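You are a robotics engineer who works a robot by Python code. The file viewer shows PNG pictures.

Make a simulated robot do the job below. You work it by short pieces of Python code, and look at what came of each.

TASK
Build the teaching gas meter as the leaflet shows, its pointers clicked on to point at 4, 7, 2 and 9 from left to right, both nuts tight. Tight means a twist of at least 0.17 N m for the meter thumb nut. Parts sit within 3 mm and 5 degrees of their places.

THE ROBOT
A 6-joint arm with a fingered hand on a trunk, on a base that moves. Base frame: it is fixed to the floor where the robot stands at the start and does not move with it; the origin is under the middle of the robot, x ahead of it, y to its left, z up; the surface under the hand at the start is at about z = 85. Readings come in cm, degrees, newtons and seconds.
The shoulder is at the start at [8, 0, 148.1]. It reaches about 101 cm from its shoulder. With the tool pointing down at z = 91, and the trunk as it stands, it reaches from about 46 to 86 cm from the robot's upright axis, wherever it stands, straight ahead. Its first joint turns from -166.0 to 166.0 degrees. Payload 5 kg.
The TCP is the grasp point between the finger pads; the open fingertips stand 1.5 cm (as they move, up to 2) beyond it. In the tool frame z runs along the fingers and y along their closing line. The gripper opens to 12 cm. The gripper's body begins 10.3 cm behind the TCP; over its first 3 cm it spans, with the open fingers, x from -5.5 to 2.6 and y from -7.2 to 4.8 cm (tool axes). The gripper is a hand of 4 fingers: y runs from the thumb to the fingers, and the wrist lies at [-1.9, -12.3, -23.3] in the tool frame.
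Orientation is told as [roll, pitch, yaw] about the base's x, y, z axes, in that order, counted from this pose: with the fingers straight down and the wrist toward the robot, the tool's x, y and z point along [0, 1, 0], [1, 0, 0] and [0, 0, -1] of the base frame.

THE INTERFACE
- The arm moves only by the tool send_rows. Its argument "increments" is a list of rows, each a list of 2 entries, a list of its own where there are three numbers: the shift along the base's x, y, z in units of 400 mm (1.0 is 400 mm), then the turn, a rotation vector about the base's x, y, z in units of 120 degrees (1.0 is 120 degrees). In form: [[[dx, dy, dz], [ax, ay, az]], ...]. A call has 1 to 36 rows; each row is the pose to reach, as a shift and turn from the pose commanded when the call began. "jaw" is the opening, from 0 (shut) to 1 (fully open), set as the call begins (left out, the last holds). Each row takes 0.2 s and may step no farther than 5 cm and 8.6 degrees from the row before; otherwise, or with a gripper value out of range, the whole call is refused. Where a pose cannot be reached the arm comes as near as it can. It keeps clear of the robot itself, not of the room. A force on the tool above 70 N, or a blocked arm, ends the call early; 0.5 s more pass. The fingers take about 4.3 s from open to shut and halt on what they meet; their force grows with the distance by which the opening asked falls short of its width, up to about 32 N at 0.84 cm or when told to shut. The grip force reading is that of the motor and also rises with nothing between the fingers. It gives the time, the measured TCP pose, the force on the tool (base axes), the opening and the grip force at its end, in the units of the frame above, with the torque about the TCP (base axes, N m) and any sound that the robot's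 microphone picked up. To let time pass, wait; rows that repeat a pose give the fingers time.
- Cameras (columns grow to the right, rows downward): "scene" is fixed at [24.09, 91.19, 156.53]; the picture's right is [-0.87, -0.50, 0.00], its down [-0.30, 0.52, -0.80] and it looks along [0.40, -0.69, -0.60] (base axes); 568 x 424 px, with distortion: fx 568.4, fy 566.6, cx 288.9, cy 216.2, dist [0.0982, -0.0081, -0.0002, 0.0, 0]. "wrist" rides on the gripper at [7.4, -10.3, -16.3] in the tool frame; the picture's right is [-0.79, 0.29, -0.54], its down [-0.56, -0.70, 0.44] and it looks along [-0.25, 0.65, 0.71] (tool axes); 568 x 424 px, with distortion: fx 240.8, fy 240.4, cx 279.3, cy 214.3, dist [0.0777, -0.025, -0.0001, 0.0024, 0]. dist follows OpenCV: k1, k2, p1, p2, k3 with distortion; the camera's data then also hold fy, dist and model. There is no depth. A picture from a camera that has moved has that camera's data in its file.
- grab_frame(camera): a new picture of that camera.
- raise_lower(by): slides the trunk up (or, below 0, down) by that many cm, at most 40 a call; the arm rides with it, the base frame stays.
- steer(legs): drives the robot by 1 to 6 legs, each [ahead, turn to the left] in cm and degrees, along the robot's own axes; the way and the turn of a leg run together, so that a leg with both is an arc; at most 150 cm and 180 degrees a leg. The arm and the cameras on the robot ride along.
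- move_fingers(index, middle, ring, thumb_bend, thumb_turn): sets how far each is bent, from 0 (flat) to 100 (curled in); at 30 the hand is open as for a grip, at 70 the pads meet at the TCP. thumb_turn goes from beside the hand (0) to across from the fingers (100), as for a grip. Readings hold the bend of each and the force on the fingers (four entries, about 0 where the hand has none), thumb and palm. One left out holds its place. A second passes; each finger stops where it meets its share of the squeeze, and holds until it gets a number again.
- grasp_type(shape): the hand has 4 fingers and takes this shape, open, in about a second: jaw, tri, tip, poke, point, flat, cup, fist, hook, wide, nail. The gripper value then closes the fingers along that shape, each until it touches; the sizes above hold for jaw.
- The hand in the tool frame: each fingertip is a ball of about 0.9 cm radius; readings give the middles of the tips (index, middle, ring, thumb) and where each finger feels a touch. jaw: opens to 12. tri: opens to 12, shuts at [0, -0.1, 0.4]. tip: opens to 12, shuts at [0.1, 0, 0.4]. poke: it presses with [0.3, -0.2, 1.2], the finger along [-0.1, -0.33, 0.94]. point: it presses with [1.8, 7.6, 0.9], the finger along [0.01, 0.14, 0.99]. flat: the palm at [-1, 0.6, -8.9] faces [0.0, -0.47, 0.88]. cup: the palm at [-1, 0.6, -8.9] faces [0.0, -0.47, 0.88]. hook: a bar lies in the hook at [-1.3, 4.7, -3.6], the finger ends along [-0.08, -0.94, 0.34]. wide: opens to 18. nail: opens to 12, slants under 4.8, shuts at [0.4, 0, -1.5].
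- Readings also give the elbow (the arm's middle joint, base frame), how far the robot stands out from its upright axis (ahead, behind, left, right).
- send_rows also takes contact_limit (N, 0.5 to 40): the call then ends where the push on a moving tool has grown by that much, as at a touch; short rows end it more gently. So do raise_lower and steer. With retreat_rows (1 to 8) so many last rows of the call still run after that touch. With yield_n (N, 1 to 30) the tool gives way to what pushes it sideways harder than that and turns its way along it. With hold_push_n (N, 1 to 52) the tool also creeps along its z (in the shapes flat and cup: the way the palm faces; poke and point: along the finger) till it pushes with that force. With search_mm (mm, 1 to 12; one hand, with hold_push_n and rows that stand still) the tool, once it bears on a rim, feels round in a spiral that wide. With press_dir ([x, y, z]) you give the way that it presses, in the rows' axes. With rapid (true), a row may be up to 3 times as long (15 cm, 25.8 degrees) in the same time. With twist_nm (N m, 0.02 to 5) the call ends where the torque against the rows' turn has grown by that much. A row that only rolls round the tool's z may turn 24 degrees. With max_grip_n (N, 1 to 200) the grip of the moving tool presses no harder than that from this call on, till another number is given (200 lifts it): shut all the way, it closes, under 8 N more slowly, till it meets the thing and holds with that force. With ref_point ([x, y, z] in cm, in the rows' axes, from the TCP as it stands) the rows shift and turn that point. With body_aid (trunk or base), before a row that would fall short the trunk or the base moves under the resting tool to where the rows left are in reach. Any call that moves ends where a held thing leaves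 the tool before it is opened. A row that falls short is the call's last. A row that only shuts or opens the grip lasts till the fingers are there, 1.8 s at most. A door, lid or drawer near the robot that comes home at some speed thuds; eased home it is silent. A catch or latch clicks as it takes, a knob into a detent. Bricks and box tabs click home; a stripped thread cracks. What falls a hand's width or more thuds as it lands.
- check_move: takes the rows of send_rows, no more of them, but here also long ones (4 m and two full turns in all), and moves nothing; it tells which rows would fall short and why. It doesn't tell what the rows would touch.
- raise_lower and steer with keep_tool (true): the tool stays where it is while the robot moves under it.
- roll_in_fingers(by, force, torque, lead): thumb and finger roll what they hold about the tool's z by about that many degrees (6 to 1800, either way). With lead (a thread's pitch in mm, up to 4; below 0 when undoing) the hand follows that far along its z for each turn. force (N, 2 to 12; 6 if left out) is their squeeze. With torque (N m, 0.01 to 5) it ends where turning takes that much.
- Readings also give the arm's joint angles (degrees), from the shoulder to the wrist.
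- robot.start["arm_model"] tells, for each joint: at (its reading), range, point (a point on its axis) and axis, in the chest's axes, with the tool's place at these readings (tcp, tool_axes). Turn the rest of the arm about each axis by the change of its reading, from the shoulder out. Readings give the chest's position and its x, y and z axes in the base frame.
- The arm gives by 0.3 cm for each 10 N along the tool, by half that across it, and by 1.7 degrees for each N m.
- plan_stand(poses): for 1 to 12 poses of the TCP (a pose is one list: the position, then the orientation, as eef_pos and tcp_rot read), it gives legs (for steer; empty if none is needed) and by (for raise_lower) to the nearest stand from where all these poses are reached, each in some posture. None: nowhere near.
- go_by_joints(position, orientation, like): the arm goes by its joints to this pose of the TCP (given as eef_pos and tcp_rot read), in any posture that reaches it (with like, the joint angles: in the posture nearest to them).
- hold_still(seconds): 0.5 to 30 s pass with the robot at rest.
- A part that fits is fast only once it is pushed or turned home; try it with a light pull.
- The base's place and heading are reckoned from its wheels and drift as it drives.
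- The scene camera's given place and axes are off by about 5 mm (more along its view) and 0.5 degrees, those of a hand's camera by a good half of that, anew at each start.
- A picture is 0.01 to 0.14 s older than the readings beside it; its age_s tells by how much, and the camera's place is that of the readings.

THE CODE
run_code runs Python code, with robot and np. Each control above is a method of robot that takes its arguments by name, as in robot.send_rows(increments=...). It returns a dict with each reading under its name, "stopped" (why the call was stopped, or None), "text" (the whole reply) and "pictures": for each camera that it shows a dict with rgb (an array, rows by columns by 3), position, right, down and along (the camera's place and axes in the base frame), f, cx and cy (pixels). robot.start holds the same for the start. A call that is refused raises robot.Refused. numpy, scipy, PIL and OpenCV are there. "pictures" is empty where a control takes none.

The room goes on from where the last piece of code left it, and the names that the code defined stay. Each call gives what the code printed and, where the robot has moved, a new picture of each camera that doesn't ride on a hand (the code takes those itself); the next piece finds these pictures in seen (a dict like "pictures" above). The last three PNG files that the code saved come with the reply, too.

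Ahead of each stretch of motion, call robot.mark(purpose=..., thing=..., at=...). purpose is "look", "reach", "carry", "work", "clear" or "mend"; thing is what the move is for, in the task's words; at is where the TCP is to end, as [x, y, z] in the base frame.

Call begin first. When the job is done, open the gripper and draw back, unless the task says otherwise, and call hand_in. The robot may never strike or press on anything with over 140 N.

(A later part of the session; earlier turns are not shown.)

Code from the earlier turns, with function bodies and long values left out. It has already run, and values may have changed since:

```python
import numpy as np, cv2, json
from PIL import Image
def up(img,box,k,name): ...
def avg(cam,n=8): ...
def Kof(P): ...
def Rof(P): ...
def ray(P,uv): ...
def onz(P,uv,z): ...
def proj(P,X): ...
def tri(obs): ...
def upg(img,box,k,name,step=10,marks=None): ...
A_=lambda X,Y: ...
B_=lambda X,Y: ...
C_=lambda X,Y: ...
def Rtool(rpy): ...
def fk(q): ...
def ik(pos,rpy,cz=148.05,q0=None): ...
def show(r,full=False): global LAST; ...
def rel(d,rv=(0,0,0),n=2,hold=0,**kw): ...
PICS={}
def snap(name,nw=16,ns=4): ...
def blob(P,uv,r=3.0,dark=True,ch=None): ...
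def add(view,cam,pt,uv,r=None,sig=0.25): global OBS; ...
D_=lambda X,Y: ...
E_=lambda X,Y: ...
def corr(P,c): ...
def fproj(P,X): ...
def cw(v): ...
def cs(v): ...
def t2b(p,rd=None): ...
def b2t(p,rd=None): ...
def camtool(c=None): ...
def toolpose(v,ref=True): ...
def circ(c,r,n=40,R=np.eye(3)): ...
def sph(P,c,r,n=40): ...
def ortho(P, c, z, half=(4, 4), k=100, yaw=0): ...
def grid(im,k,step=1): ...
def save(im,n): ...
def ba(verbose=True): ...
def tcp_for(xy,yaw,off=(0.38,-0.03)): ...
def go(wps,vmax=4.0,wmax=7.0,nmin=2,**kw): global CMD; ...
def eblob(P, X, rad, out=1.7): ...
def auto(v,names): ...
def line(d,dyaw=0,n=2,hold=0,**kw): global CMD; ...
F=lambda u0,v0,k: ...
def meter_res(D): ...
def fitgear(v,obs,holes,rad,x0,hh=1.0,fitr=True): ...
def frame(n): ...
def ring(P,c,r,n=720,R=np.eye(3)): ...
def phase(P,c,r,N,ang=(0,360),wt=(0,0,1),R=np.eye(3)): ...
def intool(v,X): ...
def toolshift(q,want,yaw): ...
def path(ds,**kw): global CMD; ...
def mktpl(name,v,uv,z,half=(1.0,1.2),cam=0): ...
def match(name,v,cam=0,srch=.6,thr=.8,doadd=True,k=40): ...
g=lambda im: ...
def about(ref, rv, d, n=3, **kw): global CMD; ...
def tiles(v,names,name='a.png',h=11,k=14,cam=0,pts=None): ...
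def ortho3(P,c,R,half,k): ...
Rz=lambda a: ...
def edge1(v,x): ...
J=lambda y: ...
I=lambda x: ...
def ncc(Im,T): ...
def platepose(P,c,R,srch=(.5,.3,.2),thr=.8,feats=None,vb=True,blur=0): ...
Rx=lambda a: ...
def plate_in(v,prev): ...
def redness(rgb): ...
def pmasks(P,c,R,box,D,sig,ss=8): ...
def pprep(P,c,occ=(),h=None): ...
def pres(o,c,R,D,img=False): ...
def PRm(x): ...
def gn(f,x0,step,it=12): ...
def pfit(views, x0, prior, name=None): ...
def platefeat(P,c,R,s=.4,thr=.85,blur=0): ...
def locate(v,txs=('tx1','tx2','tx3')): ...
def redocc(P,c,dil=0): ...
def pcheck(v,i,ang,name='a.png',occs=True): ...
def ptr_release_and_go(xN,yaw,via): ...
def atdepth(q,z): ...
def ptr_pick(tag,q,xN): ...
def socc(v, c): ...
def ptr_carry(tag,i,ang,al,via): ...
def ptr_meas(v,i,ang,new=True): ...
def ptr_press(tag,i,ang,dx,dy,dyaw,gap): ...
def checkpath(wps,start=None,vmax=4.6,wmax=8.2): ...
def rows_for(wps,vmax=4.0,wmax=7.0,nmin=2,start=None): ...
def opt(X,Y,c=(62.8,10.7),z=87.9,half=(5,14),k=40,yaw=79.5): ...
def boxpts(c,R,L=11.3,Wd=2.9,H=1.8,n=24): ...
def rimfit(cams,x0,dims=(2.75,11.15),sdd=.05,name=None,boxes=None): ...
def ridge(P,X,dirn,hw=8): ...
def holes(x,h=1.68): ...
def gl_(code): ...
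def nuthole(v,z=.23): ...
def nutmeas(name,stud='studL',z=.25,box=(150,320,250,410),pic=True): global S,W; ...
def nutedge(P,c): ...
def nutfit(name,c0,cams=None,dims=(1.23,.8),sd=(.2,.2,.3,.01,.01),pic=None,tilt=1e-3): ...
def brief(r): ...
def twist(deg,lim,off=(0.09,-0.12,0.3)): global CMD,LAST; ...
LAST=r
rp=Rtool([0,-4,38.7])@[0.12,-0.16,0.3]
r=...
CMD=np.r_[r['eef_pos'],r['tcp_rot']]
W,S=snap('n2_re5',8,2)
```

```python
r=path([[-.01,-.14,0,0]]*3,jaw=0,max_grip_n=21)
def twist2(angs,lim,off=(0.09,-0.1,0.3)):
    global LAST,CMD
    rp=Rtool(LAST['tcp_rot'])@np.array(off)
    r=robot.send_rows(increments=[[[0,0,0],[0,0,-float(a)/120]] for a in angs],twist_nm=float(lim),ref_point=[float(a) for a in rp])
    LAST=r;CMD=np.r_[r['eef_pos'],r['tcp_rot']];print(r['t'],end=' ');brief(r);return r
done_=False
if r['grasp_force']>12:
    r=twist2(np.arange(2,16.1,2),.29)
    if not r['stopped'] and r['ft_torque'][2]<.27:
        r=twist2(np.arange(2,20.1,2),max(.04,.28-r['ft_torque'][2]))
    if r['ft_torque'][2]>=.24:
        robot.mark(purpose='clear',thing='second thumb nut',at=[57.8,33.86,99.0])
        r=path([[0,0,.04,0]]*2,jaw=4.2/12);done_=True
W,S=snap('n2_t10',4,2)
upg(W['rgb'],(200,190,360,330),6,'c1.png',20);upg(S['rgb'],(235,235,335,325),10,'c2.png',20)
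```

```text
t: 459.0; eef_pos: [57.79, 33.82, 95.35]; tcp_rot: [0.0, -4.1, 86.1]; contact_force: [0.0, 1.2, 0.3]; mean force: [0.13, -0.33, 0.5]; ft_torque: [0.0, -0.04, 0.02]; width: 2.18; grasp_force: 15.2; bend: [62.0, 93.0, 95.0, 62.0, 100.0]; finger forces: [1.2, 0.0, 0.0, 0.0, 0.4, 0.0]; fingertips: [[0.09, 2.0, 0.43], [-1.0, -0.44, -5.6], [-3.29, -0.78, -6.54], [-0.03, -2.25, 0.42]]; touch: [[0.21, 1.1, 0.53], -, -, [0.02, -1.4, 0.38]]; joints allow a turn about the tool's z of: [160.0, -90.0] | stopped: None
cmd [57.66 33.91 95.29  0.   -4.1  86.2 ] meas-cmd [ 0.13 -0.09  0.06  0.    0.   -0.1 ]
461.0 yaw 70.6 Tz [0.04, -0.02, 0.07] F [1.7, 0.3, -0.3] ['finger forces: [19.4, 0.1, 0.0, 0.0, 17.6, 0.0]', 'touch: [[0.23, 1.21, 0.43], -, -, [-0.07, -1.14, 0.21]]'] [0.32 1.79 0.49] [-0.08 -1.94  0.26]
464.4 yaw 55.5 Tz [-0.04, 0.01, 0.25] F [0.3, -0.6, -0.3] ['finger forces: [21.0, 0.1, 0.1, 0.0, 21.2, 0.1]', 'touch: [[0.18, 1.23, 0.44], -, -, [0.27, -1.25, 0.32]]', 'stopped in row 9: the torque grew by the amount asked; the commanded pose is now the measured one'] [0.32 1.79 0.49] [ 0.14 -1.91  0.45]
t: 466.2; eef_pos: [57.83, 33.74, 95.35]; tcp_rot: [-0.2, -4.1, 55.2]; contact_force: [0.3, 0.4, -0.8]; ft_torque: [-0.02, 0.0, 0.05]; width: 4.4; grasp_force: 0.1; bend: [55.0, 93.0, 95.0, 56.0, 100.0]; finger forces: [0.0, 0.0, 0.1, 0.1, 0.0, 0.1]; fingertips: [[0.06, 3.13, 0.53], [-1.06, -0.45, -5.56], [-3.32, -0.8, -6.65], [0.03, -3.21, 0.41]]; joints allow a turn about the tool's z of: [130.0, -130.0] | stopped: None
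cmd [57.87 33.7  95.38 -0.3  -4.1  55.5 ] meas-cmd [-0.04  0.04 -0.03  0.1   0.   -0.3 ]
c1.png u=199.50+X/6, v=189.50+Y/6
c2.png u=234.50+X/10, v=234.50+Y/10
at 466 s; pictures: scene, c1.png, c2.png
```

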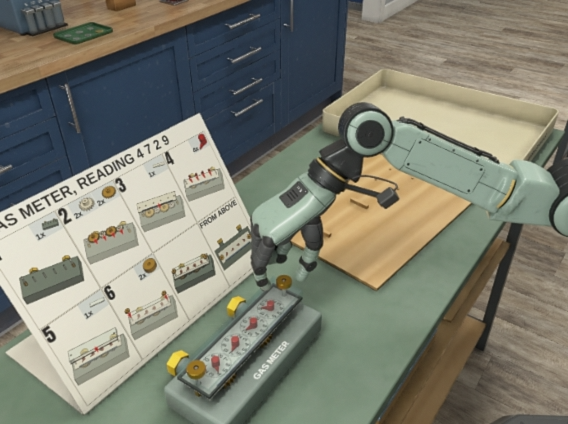

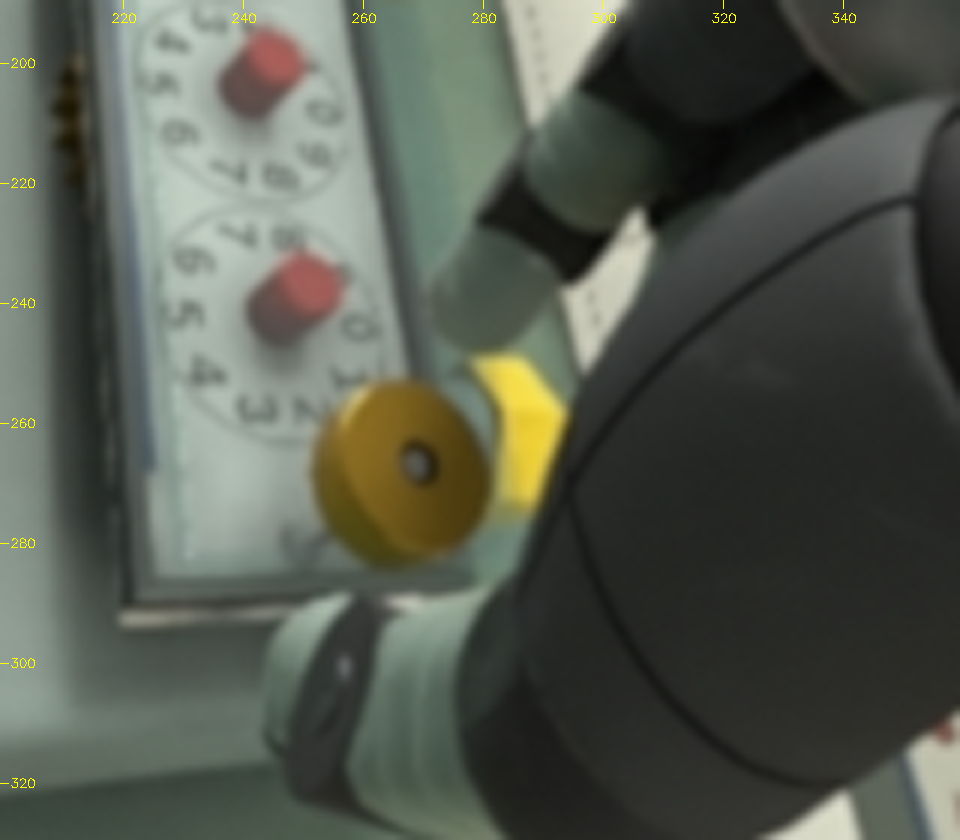

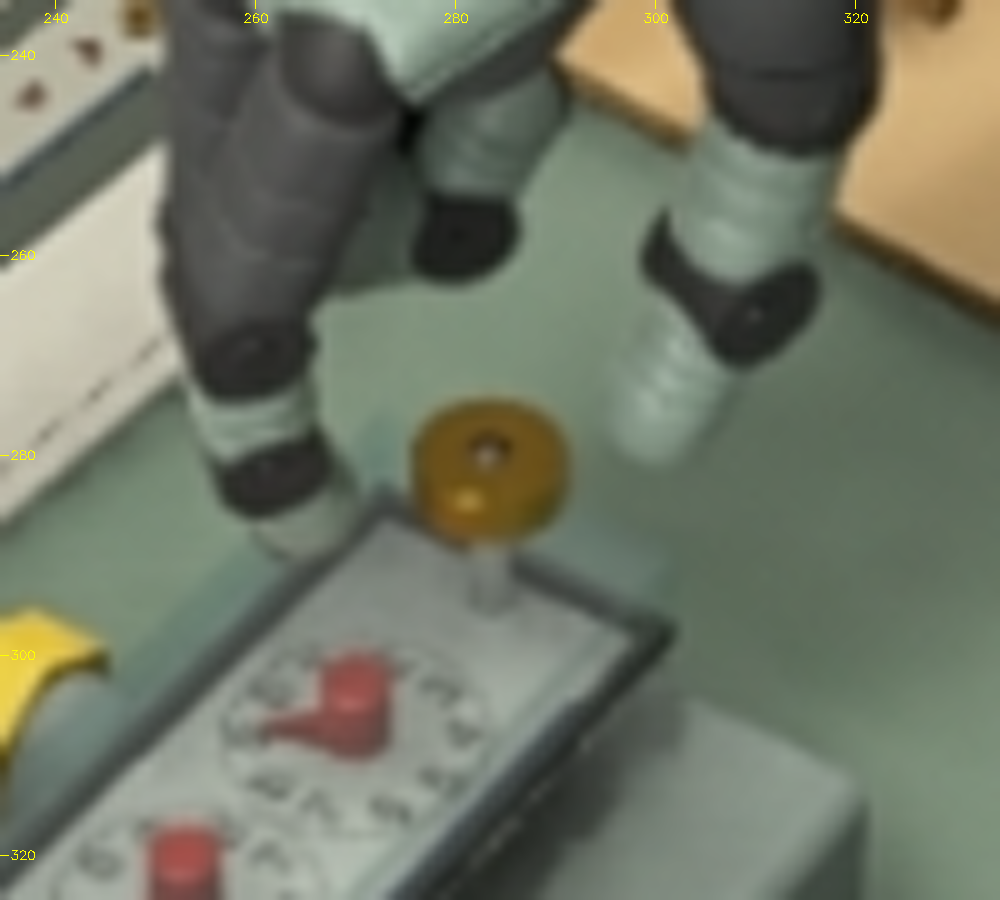

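```python
W,S=snap('n2_rel',8,24)
def edges_(v,cols,top,bot):
    g=PICS[v][1]['rgb'].astype(float);o=[]
    for ch in (g[...,0]-g[...,2],-g[...,2]):
        for (a,b),sg in ((top,1),(bot,-1)):
            p=ch[a:b+1,cols].mean(1);d=sg*np.diff(p);d=np.clip(d-.15*d.max(),0,None);o.append(a+.5+(d*np.arange(len(d))).sum()/d.sum())
    return np.round(o,2)
for v in ('n2_off','n2_re','n2_re2','n2_re3','n2_t3','n2_re4','n2_t4','n2_t5','n2_t6','n2_t7','n2_t8','n2_t9','n2_re5','n2_t10','n2_rel'):
    print(v,edges_(v,slice(282,286),(271,277),(285,291)))
for v in ('n2_r1','n2_g2','n2_t1'): print(v,edges_(v,slice(278,282),(270,276),(284,290)))
for v in ('n1_r1','n1_r2','n1_g2','n1_t1','n1_clear','n2_hi','n2_p','n2_t1'): print(v,edges_(v,slice(192,199),(356,363),(375,382)))
```

```text
n2_off [274.43 288.57 274.5  288.68]
n2_re [274.48 288.6  274.55 288.7 ]
n2_re2 [274.5  288.57 274.53 288.63]
n2_re3 [274.64 288.72 274.65 288.71]
n2_t3 [274.61 288.64 274.63 288.74]
n2_re4 [274.65 288.75 274.59 288.42]
n2_t4 [274.83 288.82 274.7  288.51]
n2_t5 [274.6  288.65 274.64 288.75]
n2_t6 [274.66 288.64 274.64 288.76]
n2_t7 [274.63 288.68 274.63 288.82]
n2_t8 [274.61 288.67 274.64 288.8 ]
n2_t9 [274.61 288.68 274.62 288.87]
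n2_re5 [274.71 288.63 274.63 288.64]
n2_t10 [274.48 288.54 274.55 288.66]
n2_rel [274.51 288.54 274.56 288.67]
n2_r1 [273.88 287.64 273.84 288.16]
n2_g2 [273.92 287.67 273.86 288.2 ]
n2_t1 [274.07 287.67 273.82 288.33]
n1_r1 [359.33 377.6  359.11 377.88]
n1_r2 [360.52 378.59 360.13 379.09]
n1_g2 [360.52 378.58 360.23 379.14]
n1_t1 [360.58 378.63 360.32 379.07]
n1_clear [360.47 378.35 360.25 379.03]
n2_hi [360.49 378.28 360.34 379.03]
n2_p [360.48 378.23 360.32 379.02]
n2_t1 [360.56 378.31 360.48 379.04]
at 466 s; pictures: none, as the robot has not moved
```

```python
CMD=np.array([57.83,33.74,95.35,-0.2,-4.1,55.2])
wp=[[57.8,33.6,99.0,0,-3.5,54],[56.0,22.0,105.0,0,0,35]]
checkpath(wp)
ck=robot.check_move(increments=rows_for(wp,3,7,2,start=CMD));print(ck['text'])
assert 'every row is in reach' in ck['text']
robot.mark(purpose='clear',thing='gas meter',at=[56.0,22.0,105.0])
r=go(wp,vmax=3)
W,S=snap('final',16,16)
upg(W['rgb'],(0,0,568,424),2,'c1.png',40);upg(S['rgb'],(140,230,340,420),6,'c2.png',20)
xR=nutfit('final',[57.63,33.87,95.17],cams=(cs('final'),),dims=(1.19,.82),sd=(.5,.5,.003,.01,.01))
xL=nutfit('final',[59.0,54.4,95.17],cams=(cs('final'),),dims=(1.19,.82),sd=(.5,.5,.003,.01,.01))
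mc2=(xR[:3]+xL[:3])/2;MY2=-np.degrees(np.arctan2(*(xL[:2]-xR[:2])));print(mc2,MY2)
ax=(xL[:2]-xR[:2])/np.linalg.norm(xL[:2]-xR[:2])
for s_,h in zip((6.6,2.2,-2.2,-6.6),(144,108,72,36)):
    o=pfit([(cs('final'),[]),(cw('final'),[])],np.r_[mc2[:2]+s_*ax,91.95,h+MY2,0,0],[.08,.08,.05,8,.1,.1]);print('   error deg',round(o[3]-h-MY2,1))
a=ortho(cs('final'),mc2,92.0,(4.5,13.5),45,yaw=MY2);b=ortho(cw('final'),mc2,92.0,(4.5,13.5),45,yaw=MY2);c=ortho(cw('n2_off'),mc2,92.0,(4.5,13.5),45,yaw=MY2)
Image.fromarray(np.vstack([a,b,c])).save('c3.png')
```

```text
7 rows; max step 4.4 6.3 joint margin 16.0 leaflet 12.9
every row is in reach
fingertips at the last pose, as now bent (base frame): [[58.5, 23.9, 104.5], [56.3, 20.9, 110.6], [57.3, 18.8, 111.6], [53.4, 20.1, 104.6]]
t: 468.6; eef_pos: [55.91, 21.99, 105.05]; tcp_rot: [0.2, -0.1, 35.1]; contact_force: [-0.5, -0.2, 0.8]; ft_torque: [0.0, 0.0, -0.01]; width: 4.4; grasp_force: 0.1; bend: [55.0, 93.0, 95.0, 56.0, 100.0]; finger forces: [0.0, 0.0, 0.0, 0.1, 0.0, 0.0]; fingertips: [[0.06, 3.13, 0.53], [-1.06, -0.45, -5.56], [-3.3, -0.86, -6.58], [0.01, -3.08, 0.41]]; joints allow a turn about the tool's z of: [70.0, -50.0] | stopped: None
cmd [ 56.  22. 105.   0.   0.  35.] meas-cmd [-0.09 -0.01  0.05  0.2  -0.1   0.1 ]
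c1.png u=-0.50+X/2, v=-0.50+Y/2
c2.png u=139.50+X/6, v=229.50+Y/6
final nut [57.629 33.872 95.17   1.184  0.824 -0.     0.   ] res 0.11
final nut [59.022 54.398 95.17   1.192  0.822 -0.    -0.   ] res 0.19
[58.32572331 44.13455928 95.17000063] -3.8811342592601674
ptr [ 58.68  50.77  92.07 139.21  -0.    -0.  ] sd [0.01 0.01 0.01 1.15 0.1  0.1 ] rms 5.6
   error deg -0.9
ptr [ 58.4   46.38  92.04 103.25  -0.    -0.  ] sd [0.01 0.01 0.01 1.2  0.1  0.1 ] rms 6.5
   error deg -0.9
ptr [58.11 41.98 92.04 70.24 -0.   -0.  ] sd [0.01 0.01 0.02 1.5  0.1  0.1 ] rms 8.7
   error deg 2.1
ptr [57.8  37.63 92.06 29.67 -0.   -0.01] sd [0.01 0.01 0.02 1.6  0.1  0.1 ] rms 8.5
   error deg -2.5
at 469 s; pictures: scene, c1.png, c2.png, c3.png
```

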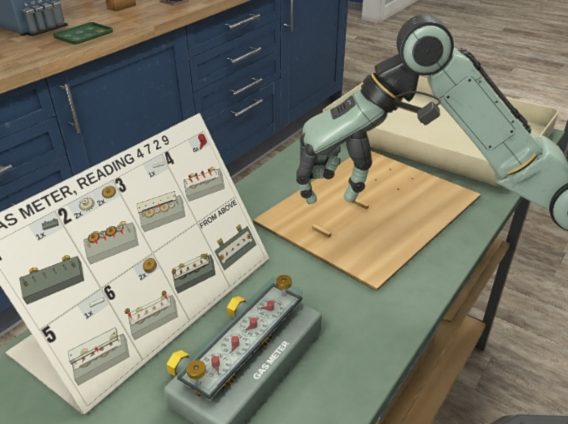

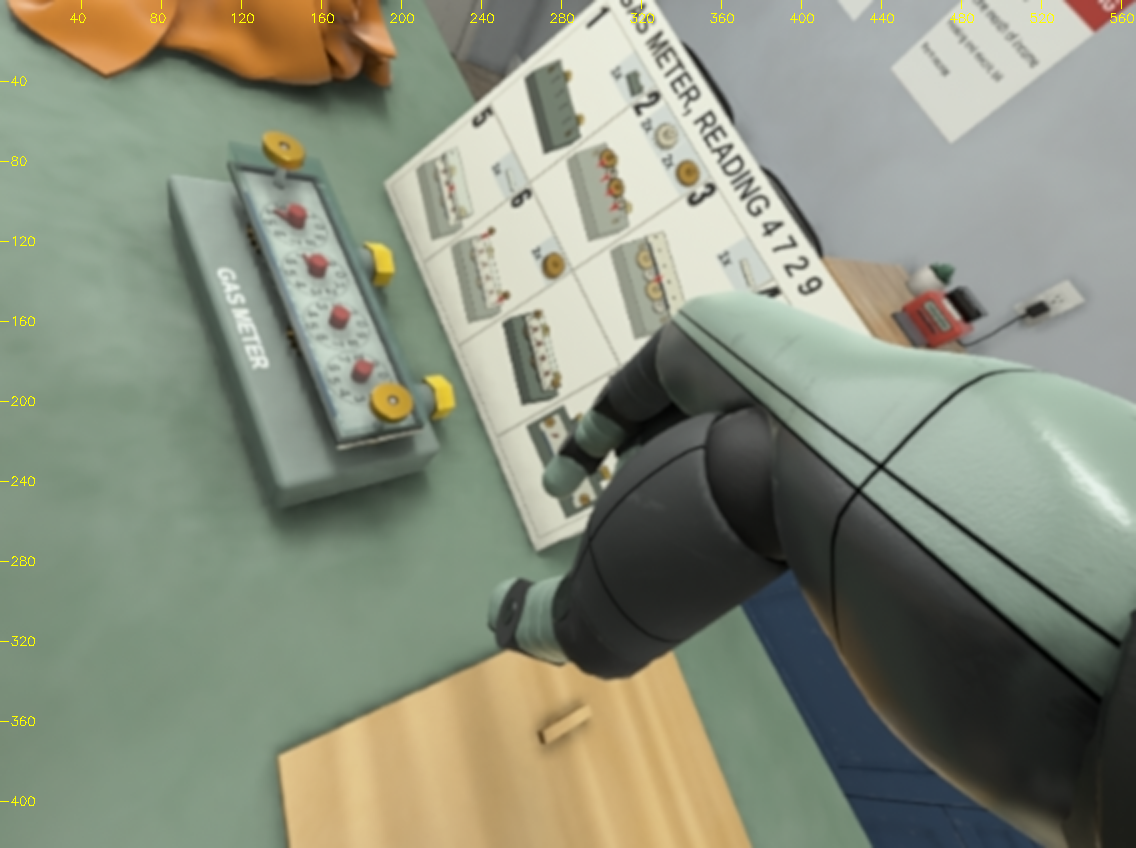

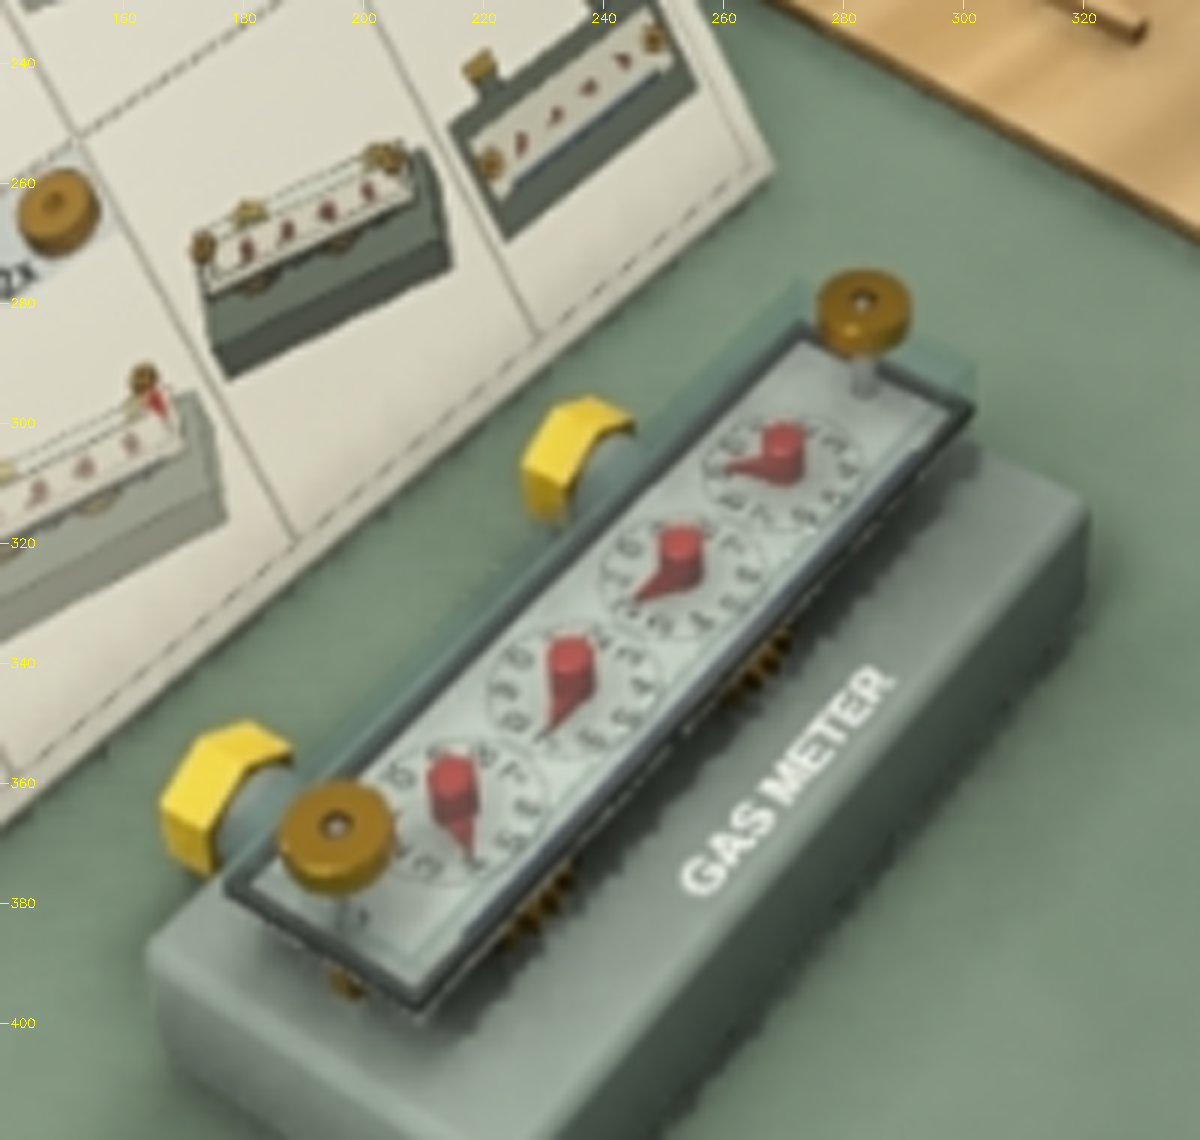

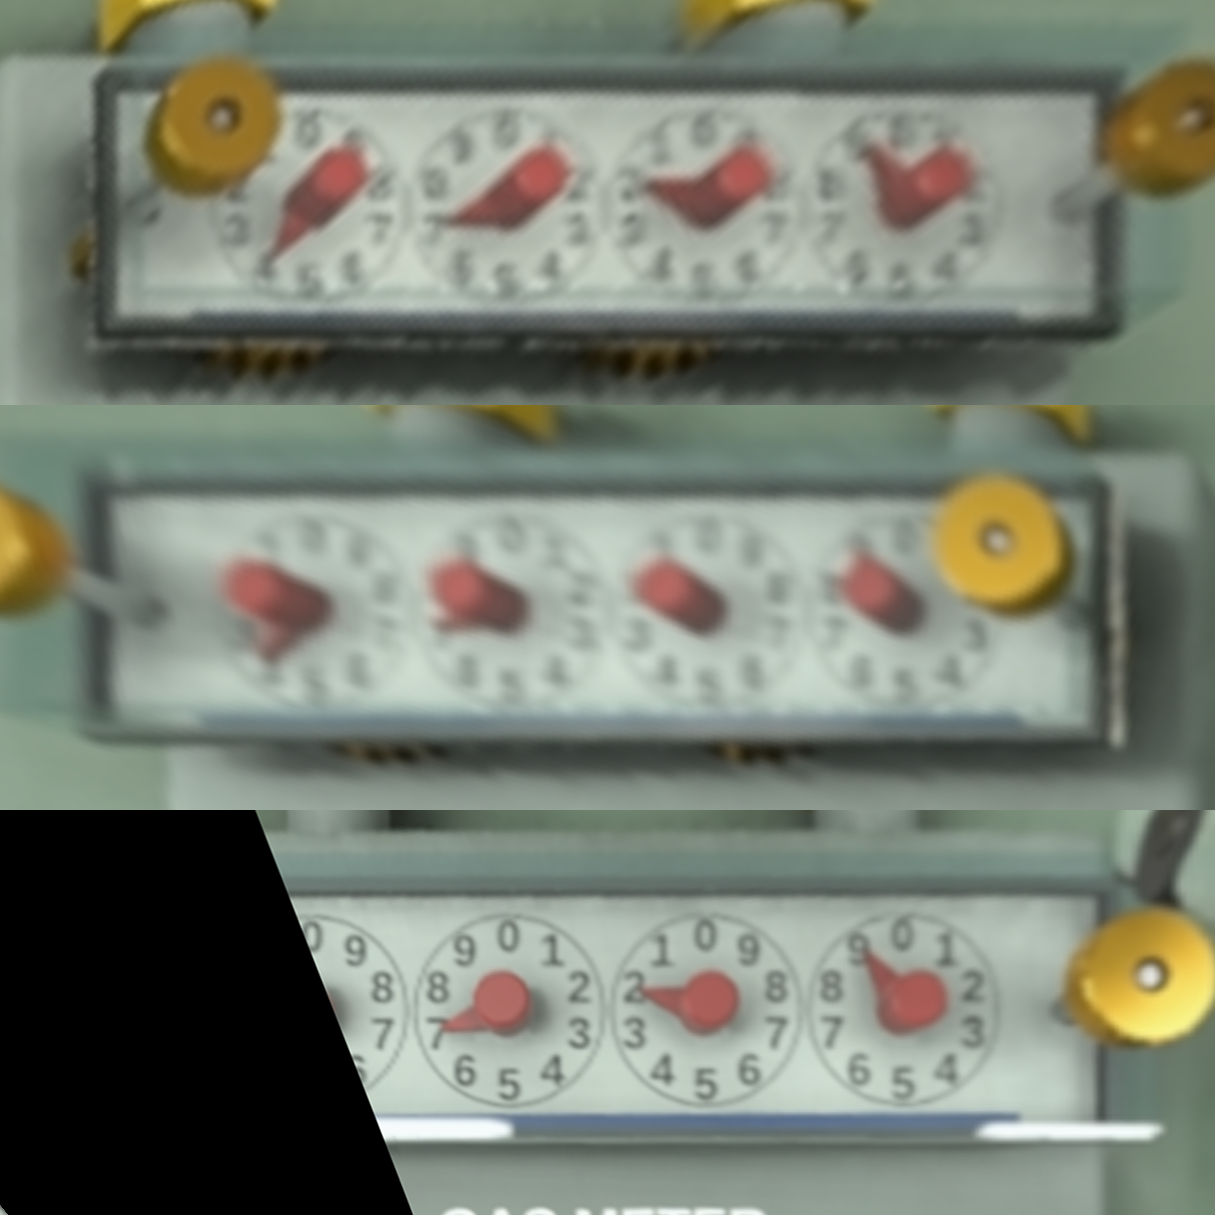

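Request:
hand_in()

```text
Handed in.
```

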